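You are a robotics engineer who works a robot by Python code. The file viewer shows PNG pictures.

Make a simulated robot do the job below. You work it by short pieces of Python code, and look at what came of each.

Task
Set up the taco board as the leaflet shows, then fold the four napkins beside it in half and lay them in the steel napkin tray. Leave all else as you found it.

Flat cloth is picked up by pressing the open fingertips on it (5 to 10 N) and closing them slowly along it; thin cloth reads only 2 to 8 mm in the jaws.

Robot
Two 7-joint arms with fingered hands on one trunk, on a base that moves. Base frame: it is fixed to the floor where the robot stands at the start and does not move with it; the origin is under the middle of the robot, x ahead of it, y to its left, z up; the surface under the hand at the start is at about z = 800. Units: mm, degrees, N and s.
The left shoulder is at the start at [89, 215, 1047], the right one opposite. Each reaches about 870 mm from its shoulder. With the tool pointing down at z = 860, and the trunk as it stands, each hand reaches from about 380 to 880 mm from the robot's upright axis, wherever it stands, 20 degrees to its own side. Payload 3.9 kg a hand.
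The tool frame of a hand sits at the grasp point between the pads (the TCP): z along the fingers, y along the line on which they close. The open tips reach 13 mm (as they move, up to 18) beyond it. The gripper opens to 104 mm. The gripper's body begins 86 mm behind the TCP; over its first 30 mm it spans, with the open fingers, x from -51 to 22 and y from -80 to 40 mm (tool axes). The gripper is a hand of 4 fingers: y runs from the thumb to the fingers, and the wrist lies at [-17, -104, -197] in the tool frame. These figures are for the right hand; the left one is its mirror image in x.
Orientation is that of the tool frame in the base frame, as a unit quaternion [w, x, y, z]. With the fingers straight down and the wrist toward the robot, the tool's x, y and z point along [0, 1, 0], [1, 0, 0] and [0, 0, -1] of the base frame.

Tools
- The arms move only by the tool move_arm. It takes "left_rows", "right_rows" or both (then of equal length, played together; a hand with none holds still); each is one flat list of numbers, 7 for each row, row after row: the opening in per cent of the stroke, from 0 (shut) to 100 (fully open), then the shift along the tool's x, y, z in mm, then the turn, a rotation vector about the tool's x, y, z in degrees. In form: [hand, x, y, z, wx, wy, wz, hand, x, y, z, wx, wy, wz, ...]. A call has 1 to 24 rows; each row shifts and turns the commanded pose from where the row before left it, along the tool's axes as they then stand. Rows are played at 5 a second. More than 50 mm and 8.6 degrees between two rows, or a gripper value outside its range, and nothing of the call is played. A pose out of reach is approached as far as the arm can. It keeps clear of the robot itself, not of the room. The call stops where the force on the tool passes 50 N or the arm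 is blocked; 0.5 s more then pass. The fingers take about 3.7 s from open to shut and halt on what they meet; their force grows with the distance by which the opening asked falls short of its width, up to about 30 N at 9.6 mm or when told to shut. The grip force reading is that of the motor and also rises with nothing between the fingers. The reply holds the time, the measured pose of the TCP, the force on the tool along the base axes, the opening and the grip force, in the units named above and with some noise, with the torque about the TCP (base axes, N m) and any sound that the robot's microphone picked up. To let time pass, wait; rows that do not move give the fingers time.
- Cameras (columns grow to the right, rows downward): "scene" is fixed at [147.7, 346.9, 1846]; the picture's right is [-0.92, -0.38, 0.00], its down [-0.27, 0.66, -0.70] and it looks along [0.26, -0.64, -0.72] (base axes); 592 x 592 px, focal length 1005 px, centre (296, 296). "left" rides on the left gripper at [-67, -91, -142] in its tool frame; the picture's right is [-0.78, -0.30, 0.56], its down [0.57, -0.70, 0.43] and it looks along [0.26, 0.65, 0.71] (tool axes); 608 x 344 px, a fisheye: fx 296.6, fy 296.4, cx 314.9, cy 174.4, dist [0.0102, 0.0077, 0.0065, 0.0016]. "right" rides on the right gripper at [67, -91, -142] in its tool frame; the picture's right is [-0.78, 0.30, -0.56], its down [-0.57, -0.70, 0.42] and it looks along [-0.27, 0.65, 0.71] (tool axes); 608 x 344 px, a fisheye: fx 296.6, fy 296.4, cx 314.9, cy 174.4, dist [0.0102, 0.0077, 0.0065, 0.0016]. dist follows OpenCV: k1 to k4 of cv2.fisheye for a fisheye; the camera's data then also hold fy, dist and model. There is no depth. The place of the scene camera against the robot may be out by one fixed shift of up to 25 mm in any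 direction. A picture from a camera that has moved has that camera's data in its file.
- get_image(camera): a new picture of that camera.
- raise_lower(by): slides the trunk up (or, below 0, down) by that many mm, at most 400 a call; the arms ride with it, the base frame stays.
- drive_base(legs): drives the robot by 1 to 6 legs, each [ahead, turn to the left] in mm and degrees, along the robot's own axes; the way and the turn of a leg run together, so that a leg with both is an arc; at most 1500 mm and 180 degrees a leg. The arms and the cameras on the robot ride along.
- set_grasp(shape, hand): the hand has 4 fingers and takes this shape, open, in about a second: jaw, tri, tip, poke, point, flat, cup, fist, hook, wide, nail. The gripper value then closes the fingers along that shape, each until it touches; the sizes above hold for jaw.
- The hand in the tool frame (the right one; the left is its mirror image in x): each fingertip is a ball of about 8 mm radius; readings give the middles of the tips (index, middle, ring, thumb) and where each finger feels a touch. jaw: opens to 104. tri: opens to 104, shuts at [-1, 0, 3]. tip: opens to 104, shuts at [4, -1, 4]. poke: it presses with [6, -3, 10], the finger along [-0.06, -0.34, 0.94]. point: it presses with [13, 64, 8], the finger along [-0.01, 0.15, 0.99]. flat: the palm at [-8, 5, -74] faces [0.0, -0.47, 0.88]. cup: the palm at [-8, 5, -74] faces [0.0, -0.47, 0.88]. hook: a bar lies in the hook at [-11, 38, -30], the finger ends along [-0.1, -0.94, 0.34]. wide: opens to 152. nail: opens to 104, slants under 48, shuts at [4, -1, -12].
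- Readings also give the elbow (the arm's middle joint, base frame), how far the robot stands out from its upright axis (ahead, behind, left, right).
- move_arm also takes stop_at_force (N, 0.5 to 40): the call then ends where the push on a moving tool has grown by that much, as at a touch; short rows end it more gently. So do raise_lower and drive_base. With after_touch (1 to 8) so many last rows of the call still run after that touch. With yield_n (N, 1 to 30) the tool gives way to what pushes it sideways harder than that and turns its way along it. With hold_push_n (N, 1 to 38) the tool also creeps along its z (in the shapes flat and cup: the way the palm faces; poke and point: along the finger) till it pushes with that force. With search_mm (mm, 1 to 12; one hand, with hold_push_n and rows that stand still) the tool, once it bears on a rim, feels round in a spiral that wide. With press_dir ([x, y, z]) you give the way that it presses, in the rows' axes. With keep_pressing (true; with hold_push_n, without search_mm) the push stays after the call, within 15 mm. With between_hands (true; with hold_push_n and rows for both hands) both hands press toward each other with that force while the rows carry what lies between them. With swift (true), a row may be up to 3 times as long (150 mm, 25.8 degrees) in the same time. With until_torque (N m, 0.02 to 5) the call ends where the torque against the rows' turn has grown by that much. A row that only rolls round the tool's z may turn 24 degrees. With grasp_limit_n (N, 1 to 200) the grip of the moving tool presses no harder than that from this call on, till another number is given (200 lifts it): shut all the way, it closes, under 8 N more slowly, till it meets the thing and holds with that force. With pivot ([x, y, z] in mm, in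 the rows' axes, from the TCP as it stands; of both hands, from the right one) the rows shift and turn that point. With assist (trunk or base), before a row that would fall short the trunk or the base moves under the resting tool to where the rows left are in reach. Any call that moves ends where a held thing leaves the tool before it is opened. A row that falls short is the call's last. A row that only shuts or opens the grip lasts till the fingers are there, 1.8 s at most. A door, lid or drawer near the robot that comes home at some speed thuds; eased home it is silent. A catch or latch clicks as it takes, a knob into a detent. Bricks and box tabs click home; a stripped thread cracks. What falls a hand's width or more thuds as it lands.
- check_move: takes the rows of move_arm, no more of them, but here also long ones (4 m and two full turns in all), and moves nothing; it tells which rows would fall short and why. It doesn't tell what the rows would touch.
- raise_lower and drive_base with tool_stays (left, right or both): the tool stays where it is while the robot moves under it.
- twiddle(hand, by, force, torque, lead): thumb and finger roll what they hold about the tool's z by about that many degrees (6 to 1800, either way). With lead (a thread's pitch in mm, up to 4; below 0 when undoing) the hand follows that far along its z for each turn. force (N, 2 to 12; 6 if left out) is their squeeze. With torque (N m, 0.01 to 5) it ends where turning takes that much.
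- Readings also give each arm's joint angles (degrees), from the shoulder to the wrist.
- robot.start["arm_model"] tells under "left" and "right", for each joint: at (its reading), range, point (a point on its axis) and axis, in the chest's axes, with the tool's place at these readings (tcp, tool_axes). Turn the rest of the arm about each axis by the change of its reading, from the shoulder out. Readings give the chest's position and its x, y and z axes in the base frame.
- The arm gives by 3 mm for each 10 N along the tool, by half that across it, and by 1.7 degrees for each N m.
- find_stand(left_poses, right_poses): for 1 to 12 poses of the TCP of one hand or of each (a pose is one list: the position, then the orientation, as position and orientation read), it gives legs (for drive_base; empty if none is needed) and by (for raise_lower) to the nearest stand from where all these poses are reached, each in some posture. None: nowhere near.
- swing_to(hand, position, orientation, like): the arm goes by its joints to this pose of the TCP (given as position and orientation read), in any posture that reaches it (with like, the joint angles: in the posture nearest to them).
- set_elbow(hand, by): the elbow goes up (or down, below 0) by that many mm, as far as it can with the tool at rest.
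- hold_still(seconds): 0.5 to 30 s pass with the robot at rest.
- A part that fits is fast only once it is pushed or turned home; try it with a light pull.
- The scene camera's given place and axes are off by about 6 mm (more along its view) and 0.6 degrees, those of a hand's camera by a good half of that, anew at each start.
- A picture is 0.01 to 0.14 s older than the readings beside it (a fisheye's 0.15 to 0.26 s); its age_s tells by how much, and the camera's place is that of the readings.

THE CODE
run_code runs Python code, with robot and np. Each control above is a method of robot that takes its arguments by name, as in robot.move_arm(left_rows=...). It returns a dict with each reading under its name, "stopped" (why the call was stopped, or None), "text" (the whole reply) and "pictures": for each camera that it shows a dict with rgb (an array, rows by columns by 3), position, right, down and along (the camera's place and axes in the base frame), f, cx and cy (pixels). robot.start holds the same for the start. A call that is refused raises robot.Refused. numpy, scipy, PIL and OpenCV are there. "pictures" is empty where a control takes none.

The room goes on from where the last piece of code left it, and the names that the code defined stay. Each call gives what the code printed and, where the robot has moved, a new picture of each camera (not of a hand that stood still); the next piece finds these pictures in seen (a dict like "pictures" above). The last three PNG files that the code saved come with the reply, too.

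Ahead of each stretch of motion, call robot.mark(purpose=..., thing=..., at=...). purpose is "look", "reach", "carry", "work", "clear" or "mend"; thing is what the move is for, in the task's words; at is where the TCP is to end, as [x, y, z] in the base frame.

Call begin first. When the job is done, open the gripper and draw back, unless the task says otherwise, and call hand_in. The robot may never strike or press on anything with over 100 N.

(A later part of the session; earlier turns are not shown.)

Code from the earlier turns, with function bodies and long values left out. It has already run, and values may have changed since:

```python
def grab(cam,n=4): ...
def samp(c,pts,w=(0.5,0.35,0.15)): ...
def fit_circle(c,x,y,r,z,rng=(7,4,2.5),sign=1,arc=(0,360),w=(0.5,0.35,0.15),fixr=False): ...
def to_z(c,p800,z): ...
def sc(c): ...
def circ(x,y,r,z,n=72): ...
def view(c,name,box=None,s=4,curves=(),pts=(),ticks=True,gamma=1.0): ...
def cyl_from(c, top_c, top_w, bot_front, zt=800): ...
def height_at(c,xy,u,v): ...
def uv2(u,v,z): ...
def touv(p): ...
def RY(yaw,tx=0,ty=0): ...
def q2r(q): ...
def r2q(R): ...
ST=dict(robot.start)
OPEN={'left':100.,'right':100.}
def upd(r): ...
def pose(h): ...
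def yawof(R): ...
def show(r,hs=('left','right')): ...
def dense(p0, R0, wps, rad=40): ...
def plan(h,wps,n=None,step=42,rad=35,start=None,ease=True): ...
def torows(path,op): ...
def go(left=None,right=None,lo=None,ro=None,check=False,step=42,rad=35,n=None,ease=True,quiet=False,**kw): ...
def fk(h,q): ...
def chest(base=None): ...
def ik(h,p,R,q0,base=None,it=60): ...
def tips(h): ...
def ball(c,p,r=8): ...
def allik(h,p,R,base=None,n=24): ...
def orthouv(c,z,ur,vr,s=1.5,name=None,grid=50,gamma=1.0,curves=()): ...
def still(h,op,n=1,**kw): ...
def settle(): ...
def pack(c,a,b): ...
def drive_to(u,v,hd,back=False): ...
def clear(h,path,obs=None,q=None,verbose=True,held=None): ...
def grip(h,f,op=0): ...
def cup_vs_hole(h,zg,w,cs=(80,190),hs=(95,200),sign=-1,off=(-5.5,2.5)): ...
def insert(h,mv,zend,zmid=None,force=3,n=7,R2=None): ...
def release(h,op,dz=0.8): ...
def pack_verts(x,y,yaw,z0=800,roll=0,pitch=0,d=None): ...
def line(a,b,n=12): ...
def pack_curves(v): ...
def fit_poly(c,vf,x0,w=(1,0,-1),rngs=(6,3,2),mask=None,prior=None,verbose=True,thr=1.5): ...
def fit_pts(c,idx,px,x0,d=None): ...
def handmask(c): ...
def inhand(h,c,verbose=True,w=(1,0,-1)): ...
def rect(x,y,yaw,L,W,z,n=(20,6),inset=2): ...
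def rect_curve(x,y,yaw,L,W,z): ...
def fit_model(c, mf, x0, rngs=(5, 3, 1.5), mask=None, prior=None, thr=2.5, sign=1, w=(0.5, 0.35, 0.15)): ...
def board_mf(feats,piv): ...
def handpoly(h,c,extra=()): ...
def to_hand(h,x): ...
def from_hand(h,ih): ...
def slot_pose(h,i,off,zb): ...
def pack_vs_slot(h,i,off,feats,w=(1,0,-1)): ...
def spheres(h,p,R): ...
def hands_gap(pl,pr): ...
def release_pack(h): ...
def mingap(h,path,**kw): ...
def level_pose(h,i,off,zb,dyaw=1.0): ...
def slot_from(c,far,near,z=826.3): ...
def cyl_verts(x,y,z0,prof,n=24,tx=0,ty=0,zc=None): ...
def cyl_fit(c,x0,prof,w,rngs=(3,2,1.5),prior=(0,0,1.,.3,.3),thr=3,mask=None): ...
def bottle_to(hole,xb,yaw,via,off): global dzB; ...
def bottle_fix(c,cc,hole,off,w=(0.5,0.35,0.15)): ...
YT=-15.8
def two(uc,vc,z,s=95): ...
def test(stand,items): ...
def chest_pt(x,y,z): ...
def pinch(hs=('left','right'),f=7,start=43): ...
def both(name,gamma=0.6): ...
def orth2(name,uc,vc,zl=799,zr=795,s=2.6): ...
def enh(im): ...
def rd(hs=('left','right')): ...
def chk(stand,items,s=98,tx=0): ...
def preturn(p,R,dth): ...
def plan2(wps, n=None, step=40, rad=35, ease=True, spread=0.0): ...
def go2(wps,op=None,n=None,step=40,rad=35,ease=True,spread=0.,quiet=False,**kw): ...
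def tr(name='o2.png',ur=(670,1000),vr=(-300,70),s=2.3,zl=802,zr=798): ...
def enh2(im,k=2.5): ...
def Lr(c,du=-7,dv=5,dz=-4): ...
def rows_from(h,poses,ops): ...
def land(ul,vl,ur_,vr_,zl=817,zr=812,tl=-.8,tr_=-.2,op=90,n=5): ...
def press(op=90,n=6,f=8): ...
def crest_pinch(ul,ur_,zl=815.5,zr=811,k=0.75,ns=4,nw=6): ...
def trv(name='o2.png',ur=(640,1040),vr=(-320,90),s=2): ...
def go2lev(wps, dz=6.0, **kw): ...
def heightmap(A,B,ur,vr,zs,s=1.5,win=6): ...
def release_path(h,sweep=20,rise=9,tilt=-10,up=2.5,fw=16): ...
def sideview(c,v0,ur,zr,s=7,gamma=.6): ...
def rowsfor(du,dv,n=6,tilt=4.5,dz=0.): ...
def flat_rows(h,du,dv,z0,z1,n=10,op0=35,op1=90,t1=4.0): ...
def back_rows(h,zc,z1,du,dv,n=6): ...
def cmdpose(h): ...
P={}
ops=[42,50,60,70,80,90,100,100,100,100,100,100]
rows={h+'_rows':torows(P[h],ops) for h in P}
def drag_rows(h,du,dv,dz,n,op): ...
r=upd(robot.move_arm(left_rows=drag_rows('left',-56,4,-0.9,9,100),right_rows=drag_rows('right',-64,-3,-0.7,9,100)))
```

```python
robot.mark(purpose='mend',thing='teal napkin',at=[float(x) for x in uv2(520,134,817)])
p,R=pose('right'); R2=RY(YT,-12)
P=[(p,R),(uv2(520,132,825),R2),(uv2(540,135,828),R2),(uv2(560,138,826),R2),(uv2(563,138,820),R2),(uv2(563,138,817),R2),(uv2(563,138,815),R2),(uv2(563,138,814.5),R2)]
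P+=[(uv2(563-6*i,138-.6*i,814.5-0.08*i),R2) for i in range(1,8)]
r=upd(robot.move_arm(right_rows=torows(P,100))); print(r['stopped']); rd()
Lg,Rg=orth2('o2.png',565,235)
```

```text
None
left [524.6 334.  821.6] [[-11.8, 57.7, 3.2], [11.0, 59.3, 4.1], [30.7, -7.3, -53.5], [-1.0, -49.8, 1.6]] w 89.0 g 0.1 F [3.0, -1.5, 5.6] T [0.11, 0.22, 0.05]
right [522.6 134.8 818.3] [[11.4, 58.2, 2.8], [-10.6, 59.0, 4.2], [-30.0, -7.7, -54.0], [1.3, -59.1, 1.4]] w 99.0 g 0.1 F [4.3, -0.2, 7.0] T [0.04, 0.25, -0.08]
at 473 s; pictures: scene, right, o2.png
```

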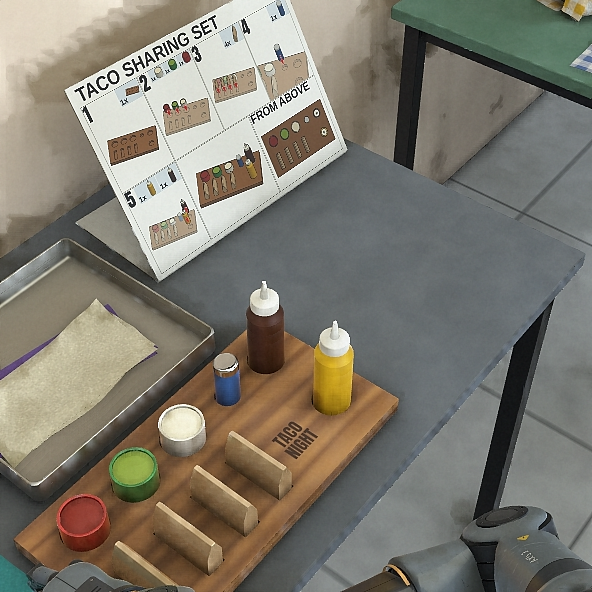

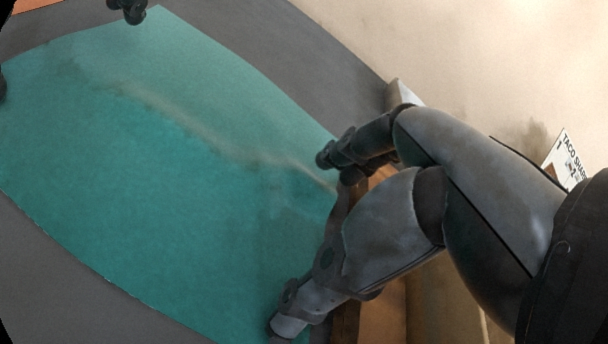

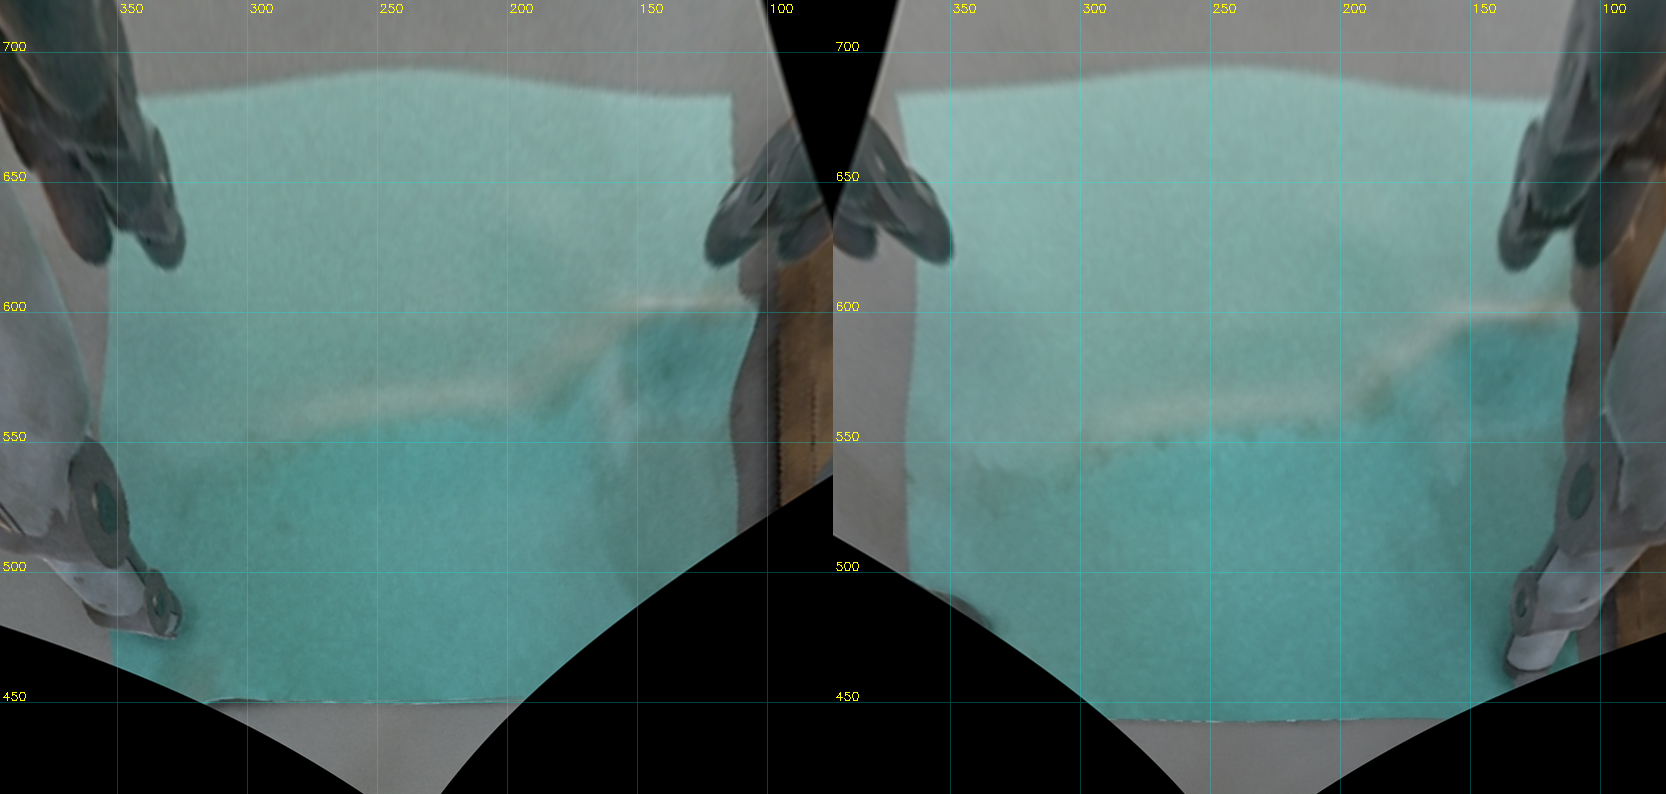

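```python
r=upd(robot.move_arm(left_rows=drag_rows('left',-11,1,0,4,100)[7:],right_rows=drag_rows('right',-21,-1,0,4,100)[7:])); print(r['stopped']); rd()
Lg,Rg=orth2('o2.png',560,235)
```

```text
None
left [514.4 335.1 821.7] [[-11.8, 57.7, 3.2], [11.0, 59.3, 4.1], [30.7, -7.3, -53.5], [-2.1, -48.8, 1.9]] w 88.9 g 0.1 F [3.6, -2.2, 5.9] T [0.09, 0.19, 0.09]
right [501.9 133.4 818. ] [[11.4, 58.2, 2.8], [-10.6, 59.0, 4.2], [-30.0, -7.7, -54.0], [-0.6, -59.7, 0.3]] w 99.0 g 0.0 F [4.2, -0.4, 7.1] T [0.03, 0.27, -0.06]
at 479 s; pictures: scene, right, left, o2.png
```

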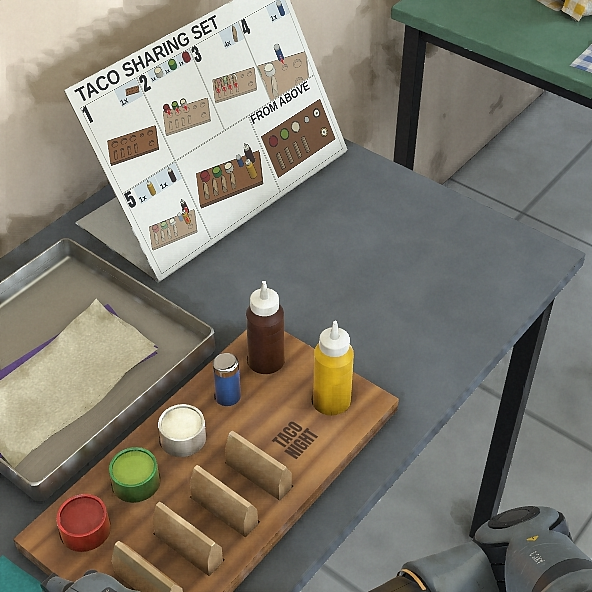

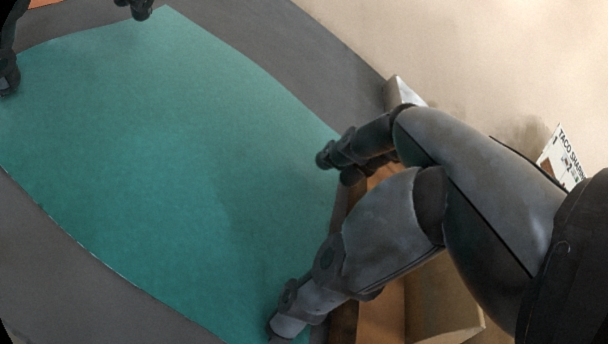

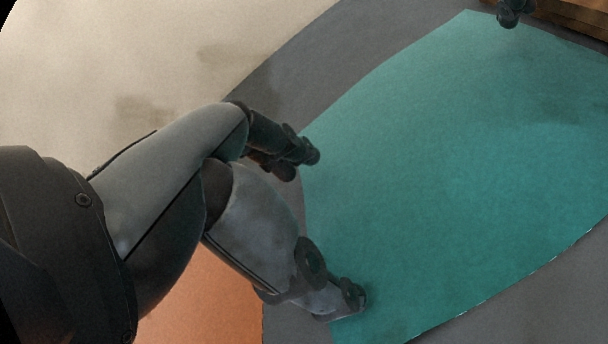

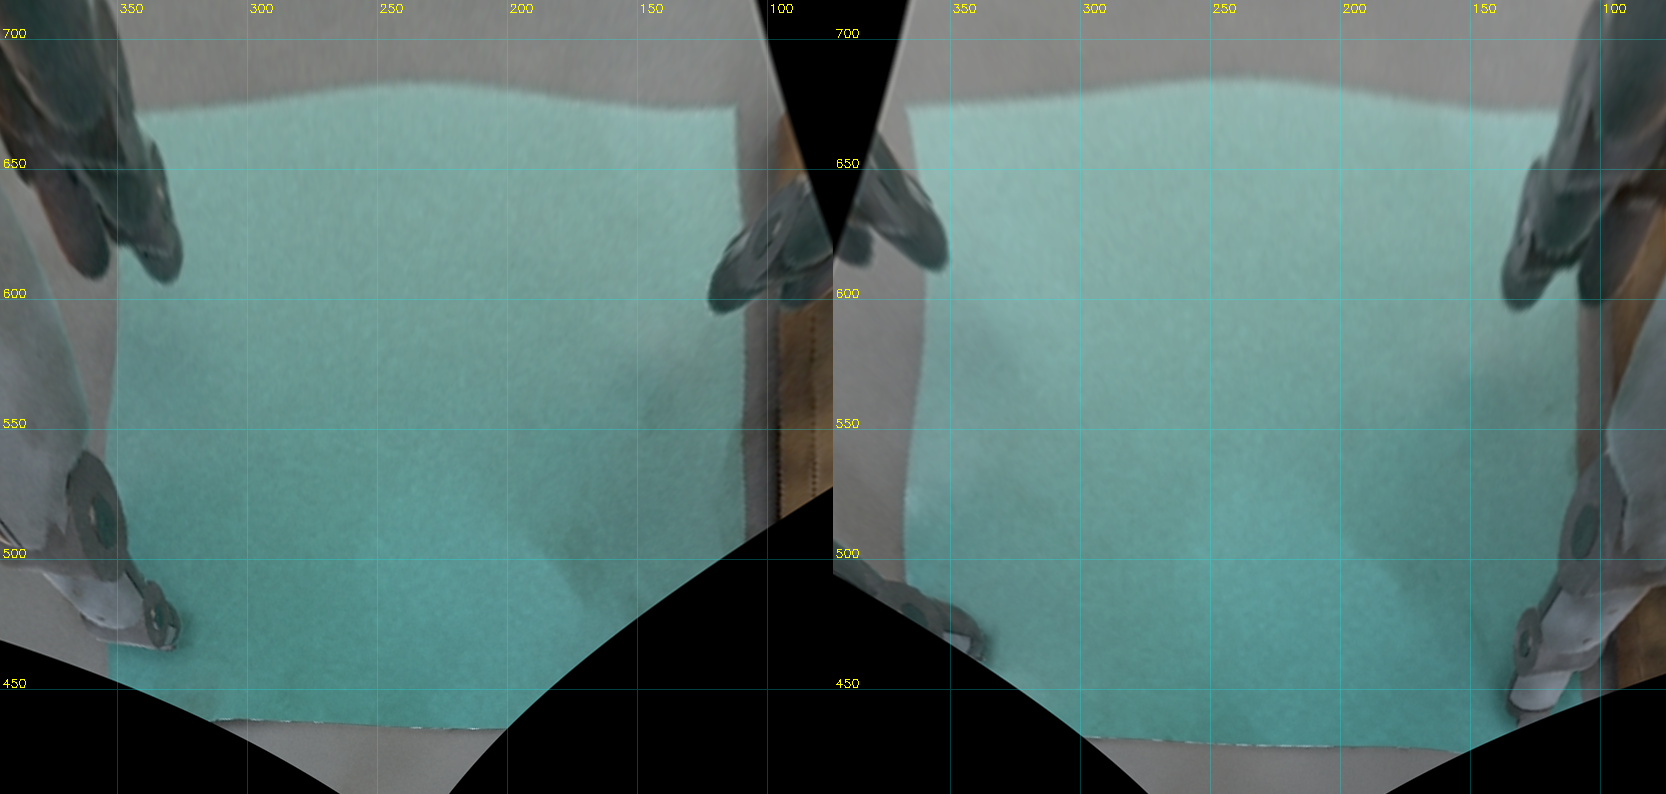

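```python
robot.mark(purpose='reach',thing='teal napkin',at=[float(x) for x in uv2(553,330,814)])
rows={}
for h,tg in (('left',(553,330,815)),('right',(548.5,133,811.5))):
    p,R=cmdpose(h); p=p+[0,0,-0.8 if h=='left' else -1.5]; T=uv2(*tg)
    P=plan(h,[(p+[0,0,10],R),(T+uv2(-6,0,9),RY(YT,-1)),(T+[0,0,4],RY(YT,0.5)),(T,RY(YT,0.5))],n=13,rad=4,start=(p,R))
    rows[h+'_rows']=torows(P,[100,94,86,78,70,62,54,46,38,33,33,33,33])
r=upd(robot.move_arm(**rows)); OPEN['left']=OPEN['right']=33.; print(r['stopped']); rd()
print([np.degrees((RY(YT,0).inv()*pose(h)[1]).as_rotvec()).round(1) for h in ('left','right')])
Lg,Rg=orth2('o2.png',555,235)
```

```text
None
left [552.6 329.7 814.5] [[-8.9, 23.6, 3.3], [11.2, 24.2, 3.9], [30.7, -7.3, -53.5], [0.5, -26.2, 2.8]] w 33.9 g 0.1 F [0.2, -0.1, -0.2] T [0.01, 0.01, 0.0]
right [547.4 133.1 810.8] [[8.7, 24.5, 4.3], [-11.0, 25.2, 3.8], [-30.0, -7.7, -54.0], [-0.3, -26.9, 3.7]] w 33.5 g 0.0 F [-0.5, 0.2, 0.1] T [-0.03, -0.06, 0.0]
[array([ 0.3,  0. , -0.1]), array([ 0.5,  0.1, -0.2])]
at 483 s; pictures: scene, right, left, o2.png
```

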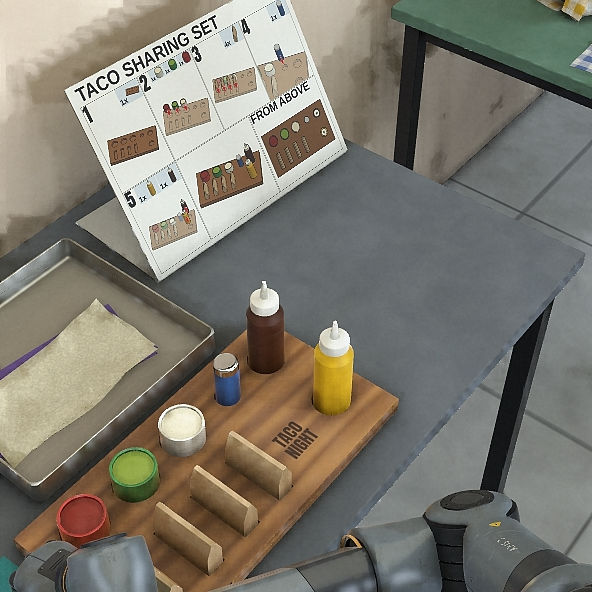

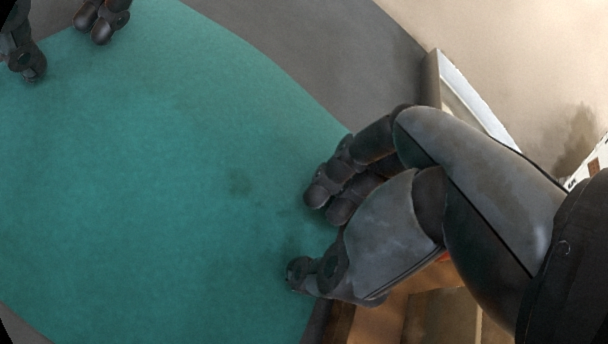

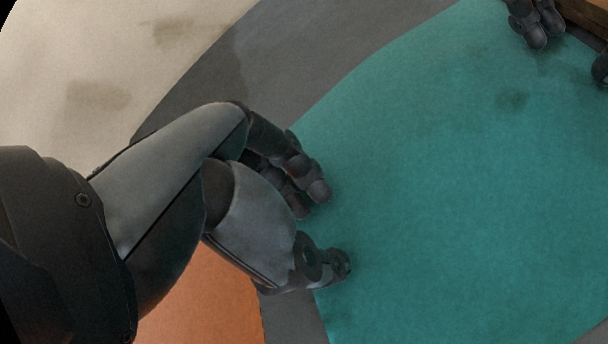

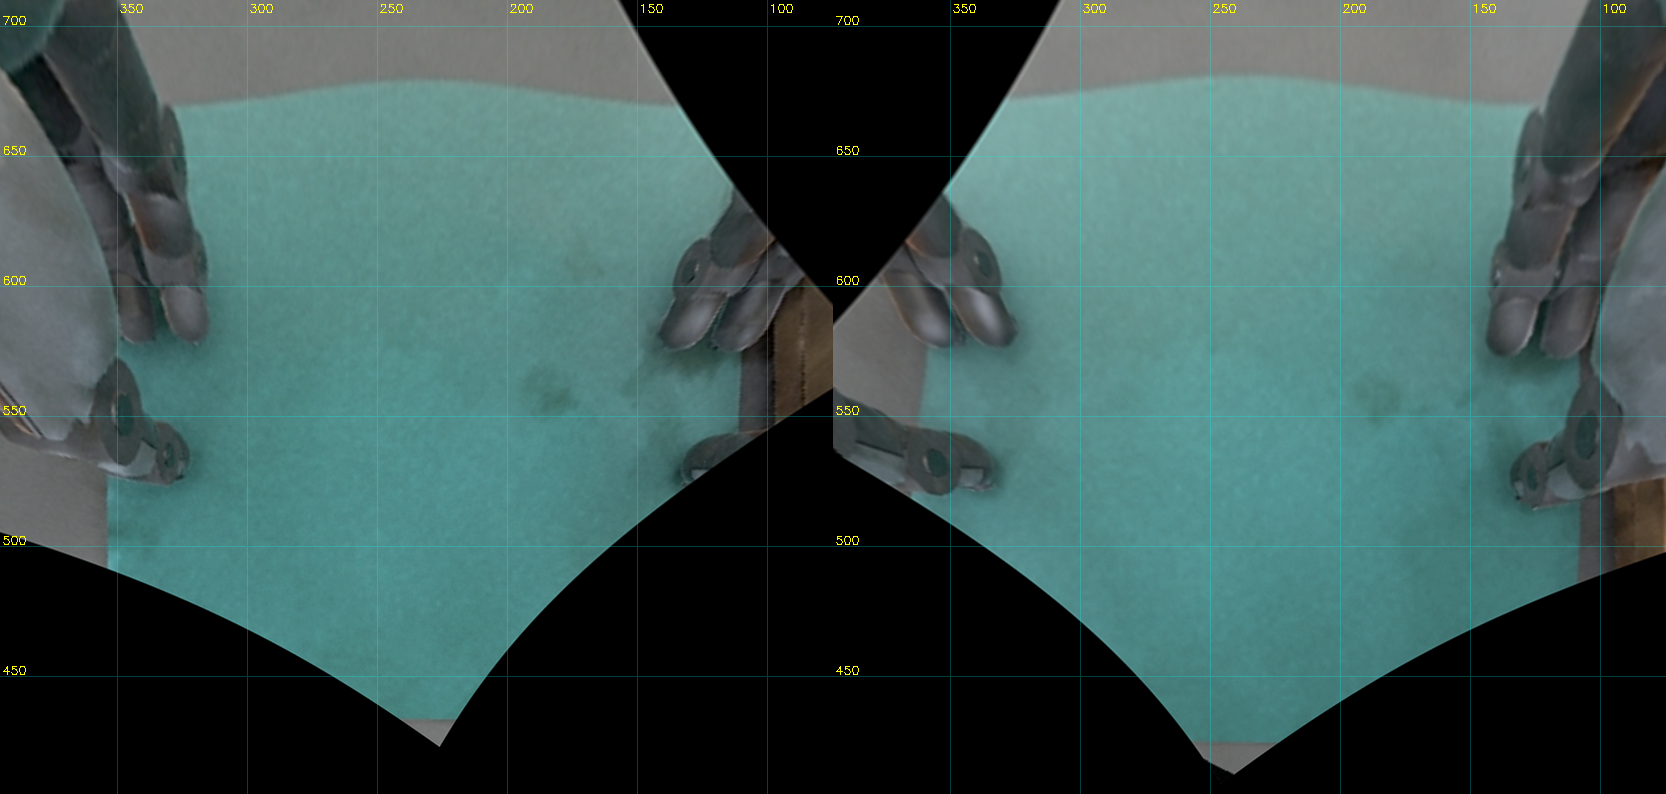

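```python
robot.mark(purpose='work',thing='teal napkin',at=[float(x) for x in uv2(553,330,811)])
r=upd(robot.move_arm(left_rows=[33.,0,0,2.0,0,0,0]*2+[33.,0,0,0,0,0,0]*2,right_rows=[33.,0,0,2.0,0,0,0]*2+[33.,0,0,0,0,0,0]*2,hold_push_n=7)); print(r['stopped']); rd()
rows=[]
for op in (29,25,21,17,13): rows+=[float(op),0,0,0.05,0,0,0]
r=upd(robot.move_arm(left_rows=rows,right_rows=rows,grasp_limit_n=14)); OPEN['left']=OPEN['right']=13.; print(r['stopped'],r['time_s']); rd()
Lg,Rg=orth2('o2.png',555,235); both('b.png');
```

```text
None
left [552.4 329.9 812. ] [[-9.1, 25.4, 4.9], [11.2, 24.2, 3.9], [30.7, -7.3, -53.5], [0.5, -26.2, 2.8]] w 35.4 g 0.1 F [0.7, 0.4, 7.5] T [0.02, -0.02, 0.04]
right [547.  133.4 809.1] [[8.7, 24.5, 4.3], [-11.0, 25.2, 3.8], [-30.0, -7.7, -54.0], [-0.1, -24.5, 3.0]] w 33.7 g 0.1 F [-0.1, -0.2, 8.8] T [0.02, 0.09, -0.02]
stopped in row 2 (left hand): the held thing left the tool; the commanded pose is now the measured one 485.5
left [554.  329.2 812. ] [[-8.9, 22.5, 4.0], [11.4, 21.5, 3.5], [30.7, -7.3, -53.5], [0.4, -22.8, 2.9]] w 27.3 g 0.0 F [0.0, 0.2, 1.9] T [-0.01, -0.03, 0.01]
right [548.  133.6 808.9] [[9.5, 21.9, 3.7], [-10.9, 19.7, 3.8], [-30.0, -7.7, -54.0], [0.2, -19.5, 2.7]] w 25.1 g 0.2 F [-0.5, -0.1, 2.9] T [0.01, -0.14, 0.01]
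at 486 s; pictures: scene, right, left, o2.png, b.png
```

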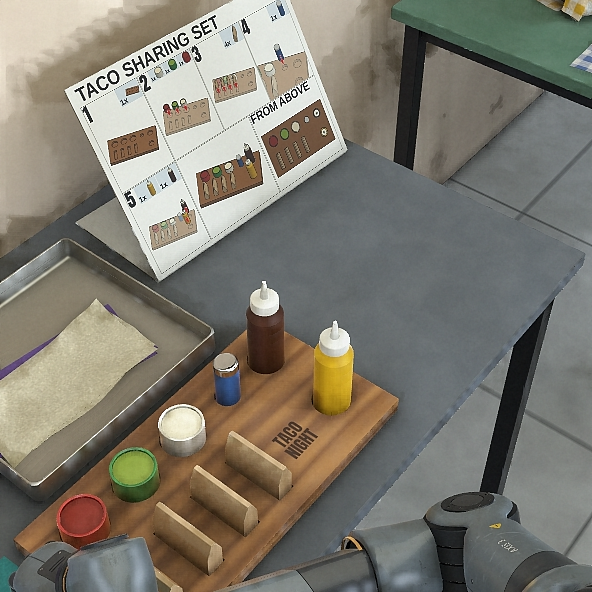

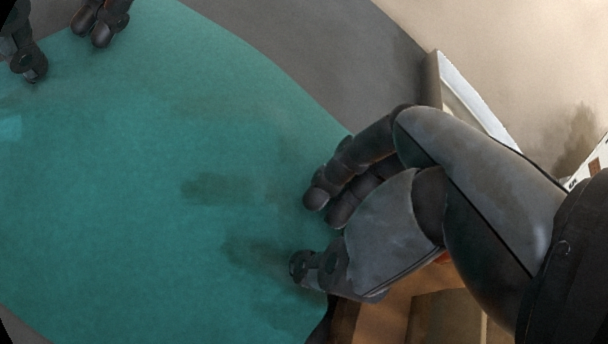

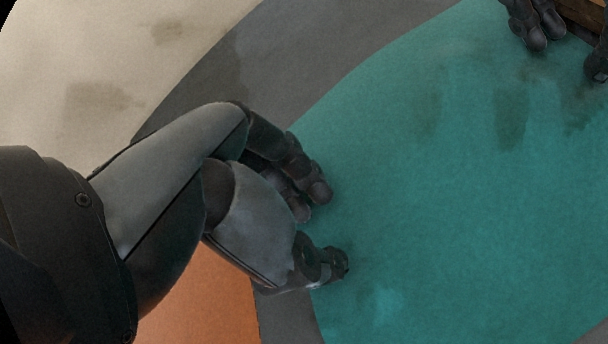

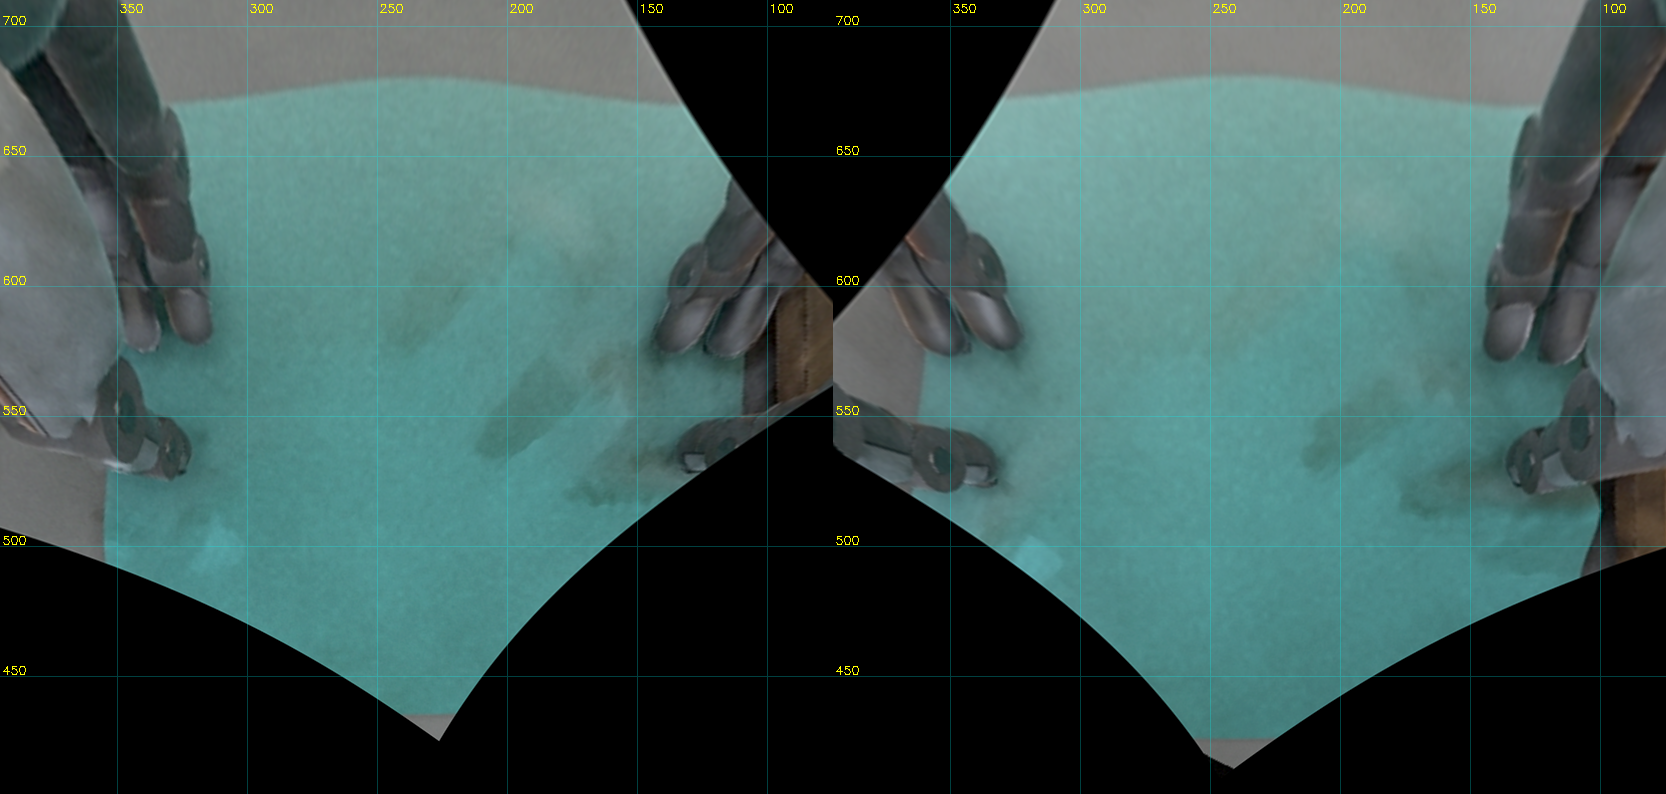

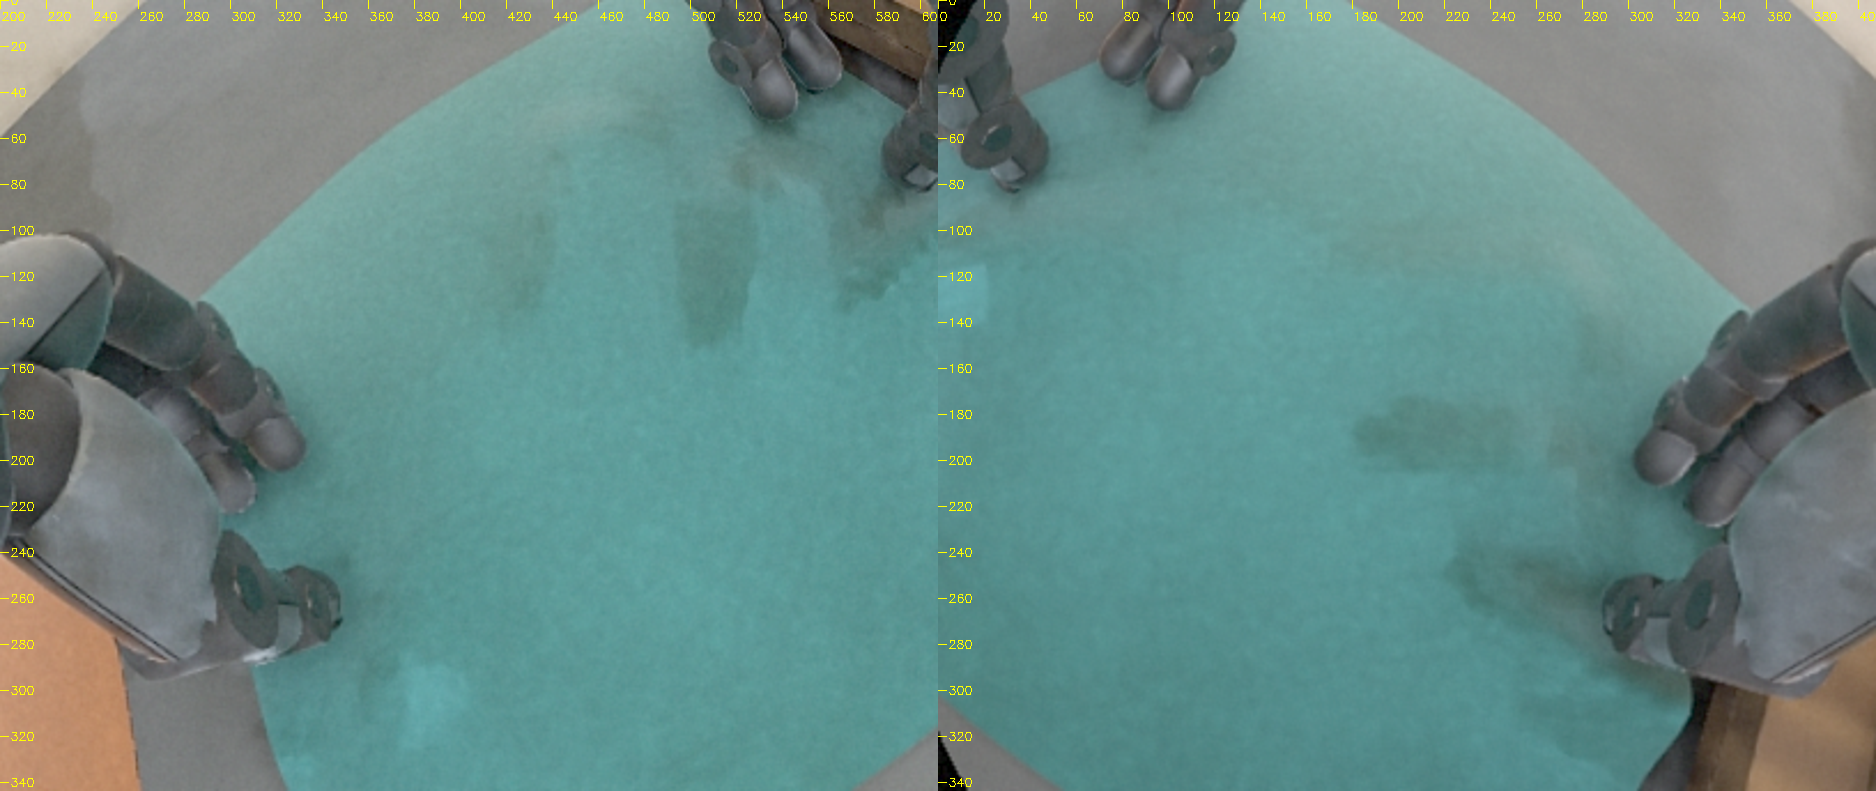

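```python
S=sc(grab('scene',10))
orthouv(S,804,(700,930),(-280,-20),4.5,name='s.png',gamma=.8,grid=25)
view(S,'z.png',(0,280,180,470),6,gamma=.8);
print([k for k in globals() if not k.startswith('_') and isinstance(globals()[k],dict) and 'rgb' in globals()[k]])
import os; print(sorted([(f,int(os.path.getmtime(f))%100000) for f in os.listdir('.') if f.endswith('.png')],key=lambda x:x[1]))
```

```text
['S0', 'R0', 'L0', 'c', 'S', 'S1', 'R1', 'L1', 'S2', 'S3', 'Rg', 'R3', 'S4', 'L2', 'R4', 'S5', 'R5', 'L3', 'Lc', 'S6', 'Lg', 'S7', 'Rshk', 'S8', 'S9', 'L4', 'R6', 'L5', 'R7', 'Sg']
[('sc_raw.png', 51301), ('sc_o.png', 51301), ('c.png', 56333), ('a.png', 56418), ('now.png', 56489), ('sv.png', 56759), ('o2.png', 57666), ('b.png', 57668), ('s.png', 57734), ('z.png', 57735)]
at 486 s; pictures: s.png, z.png
```

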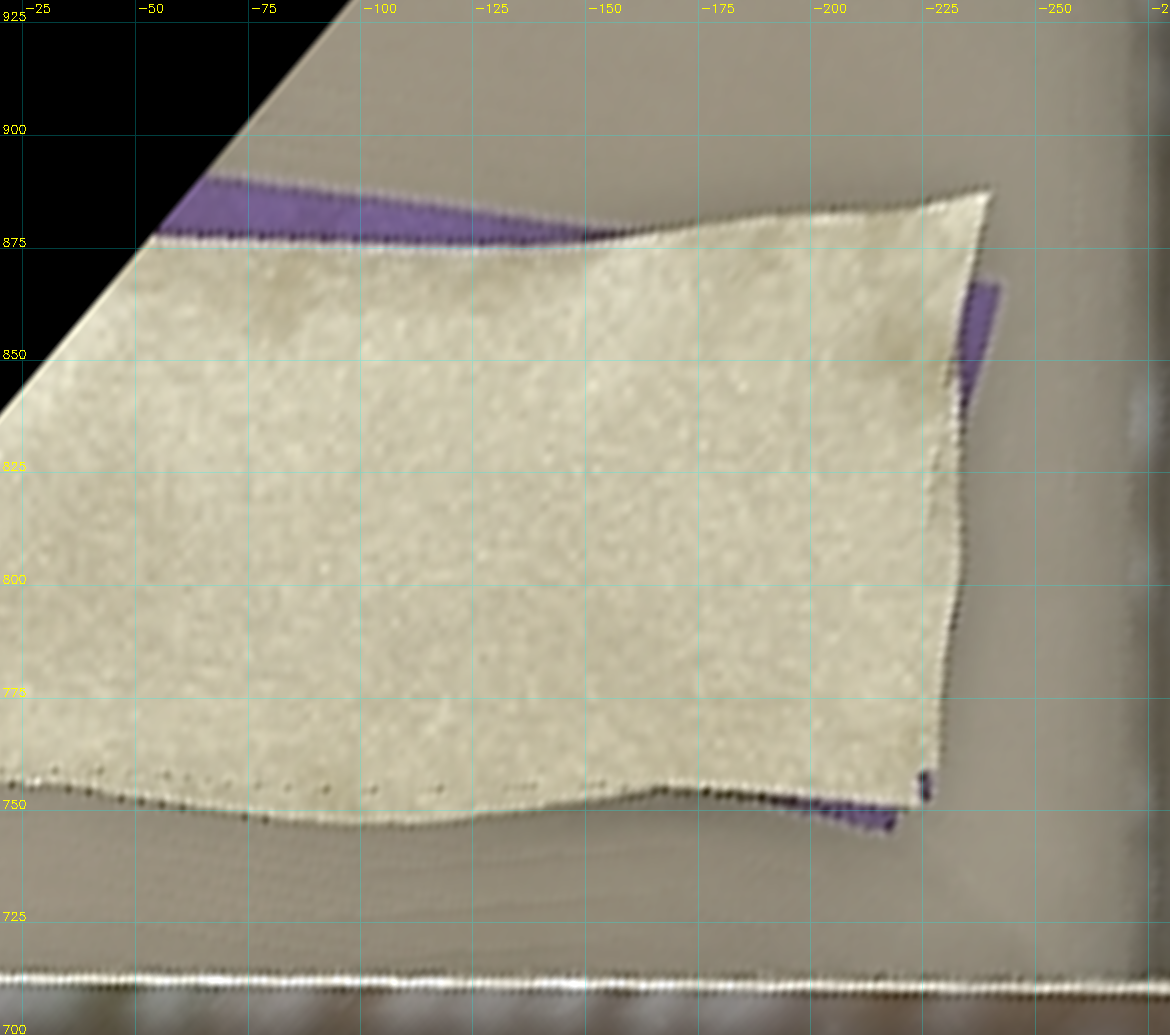

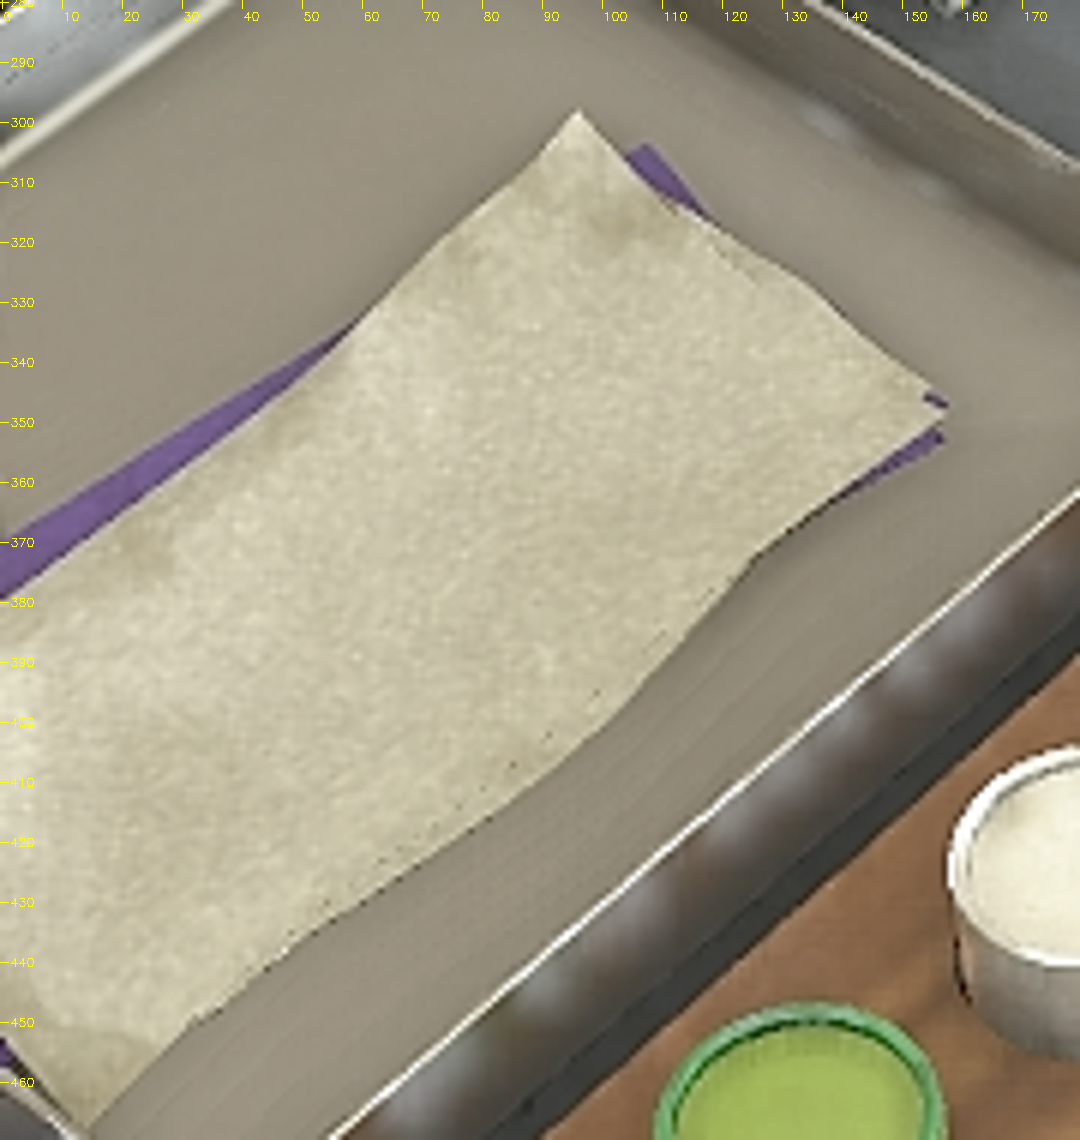

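```python
robot.mark(purpose='work',thing='teal napkin',at=[float(x) for x in uv2(552,330,811)])
rows={}
for h,tg in (('left',(552.5,330,813)),('right',(547.5,133,809.5))):
    p,R=pose(h); T=uv2(*tg); R2=RY(YT,0.9)
    P=[(p,R),(p+[0,0,4],R)]+[(T+[0,0,5],R2)]*6+[(T+[0,0,2.5],R2),(T,R2)]
    rows[h+'_rows']=torows(P,[30,38,46,54,62,65,65,65,65])
r=upd(robot.move_arm(**rows)); print(r['stopped']); rd()
r=upd(robot.move_arm(left_rows=[65.,0,0,1.2,0,0,0]*2+[65.,0,0,0,0,0,0]*2,right_rows=[65.,0,0,1.2,0,0,0]*2+[65.,0,0,0,0,0,0]*2,hold_push_n=7)); print(r['stopped']); rd()
rows=[]
for op in (60,55,50,45,40,35,30): rows+=[float(op),0,0,0.08,0,0,0]
r=upd(robot.move_arm(left_rows=rows,right_rows=rows,grasp_limit_n=14)); OPEN['left']=OPEN['right']=30.; print(r['stopped'],r['time_s']); rd()
Lg,Rg=orth2('o2.png',555,235); both('b.png');
```

```text
None
left [552.1 330.  812.8] [[-11.2, 41.0, 4.2], [10.8, 41.0, 4.5], [30.7, -7.3, -53.5], [0.2, -42.8, 2.9]] w 68.0 g 6.6 F [0.1, 0.0, 1.5] T [-0.01, -0.1, 0.01]
right [547.5 133.3 809.9] [[11.3, 42.4, 4.7], [-11.4, 42.1, 3.6], [-30.0, -7.7, -54.0], [-0.4, -42.3, 2.6]] w 67.1 g 0.0 F [0.4, 0.1, 4.7] T [0.04, 0.12, -0.01]
None
left [552.9 330.1 812. ] [[-10.1, 34.6, 4.0], [11.5, 38.0, 4.1], [29.6, -7.1, -56.6], [0.1, -37.1, 2.2]] w 57.8 g 0.8 F [3.1, -1.0, 6.8] T [-0.04, -0.29, 0.01]
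right [547.1 133.8 808.6] [[10.6, 41.4, 3.9], [-10.6, 38.5, 3.5], [-30.0, -7.7, -54.0], [-0.4, -42.3, 2.6]] w 68.5 g 0.0 F [-1.3, 0.6, 7.2] T [-0.18, -0.27, -0.06]
stopped in row 4 (right hand): the held thing left the tool; the commanded pose is now the measured one 494.4
left [552.1 329.6 812.4] [[-10.0, 31.3, 3.3], [10.9, 31.8, 3.4], [29.9, -7.2, -54.0], [0.6, -32.1, 3.2]] w 46.8 g 0.0 F [-1.0, 0.2, 2.1] T [0.03, -0.11, 0.04]
right [548.4 134.1 808.9] [[9.5, 32.1, 3.7], [-10.5, 31.1, 4.4], [-30.0, -7.7, -54.0], [-0.1, -33.5, 3.1]] w 48.2 g 0.0 F [-0.7, 0.5, 2.0] T [-0.07, -0.15, -0.01]
at 494 s; pictures: scene, right, left, o2.png, b.png
```

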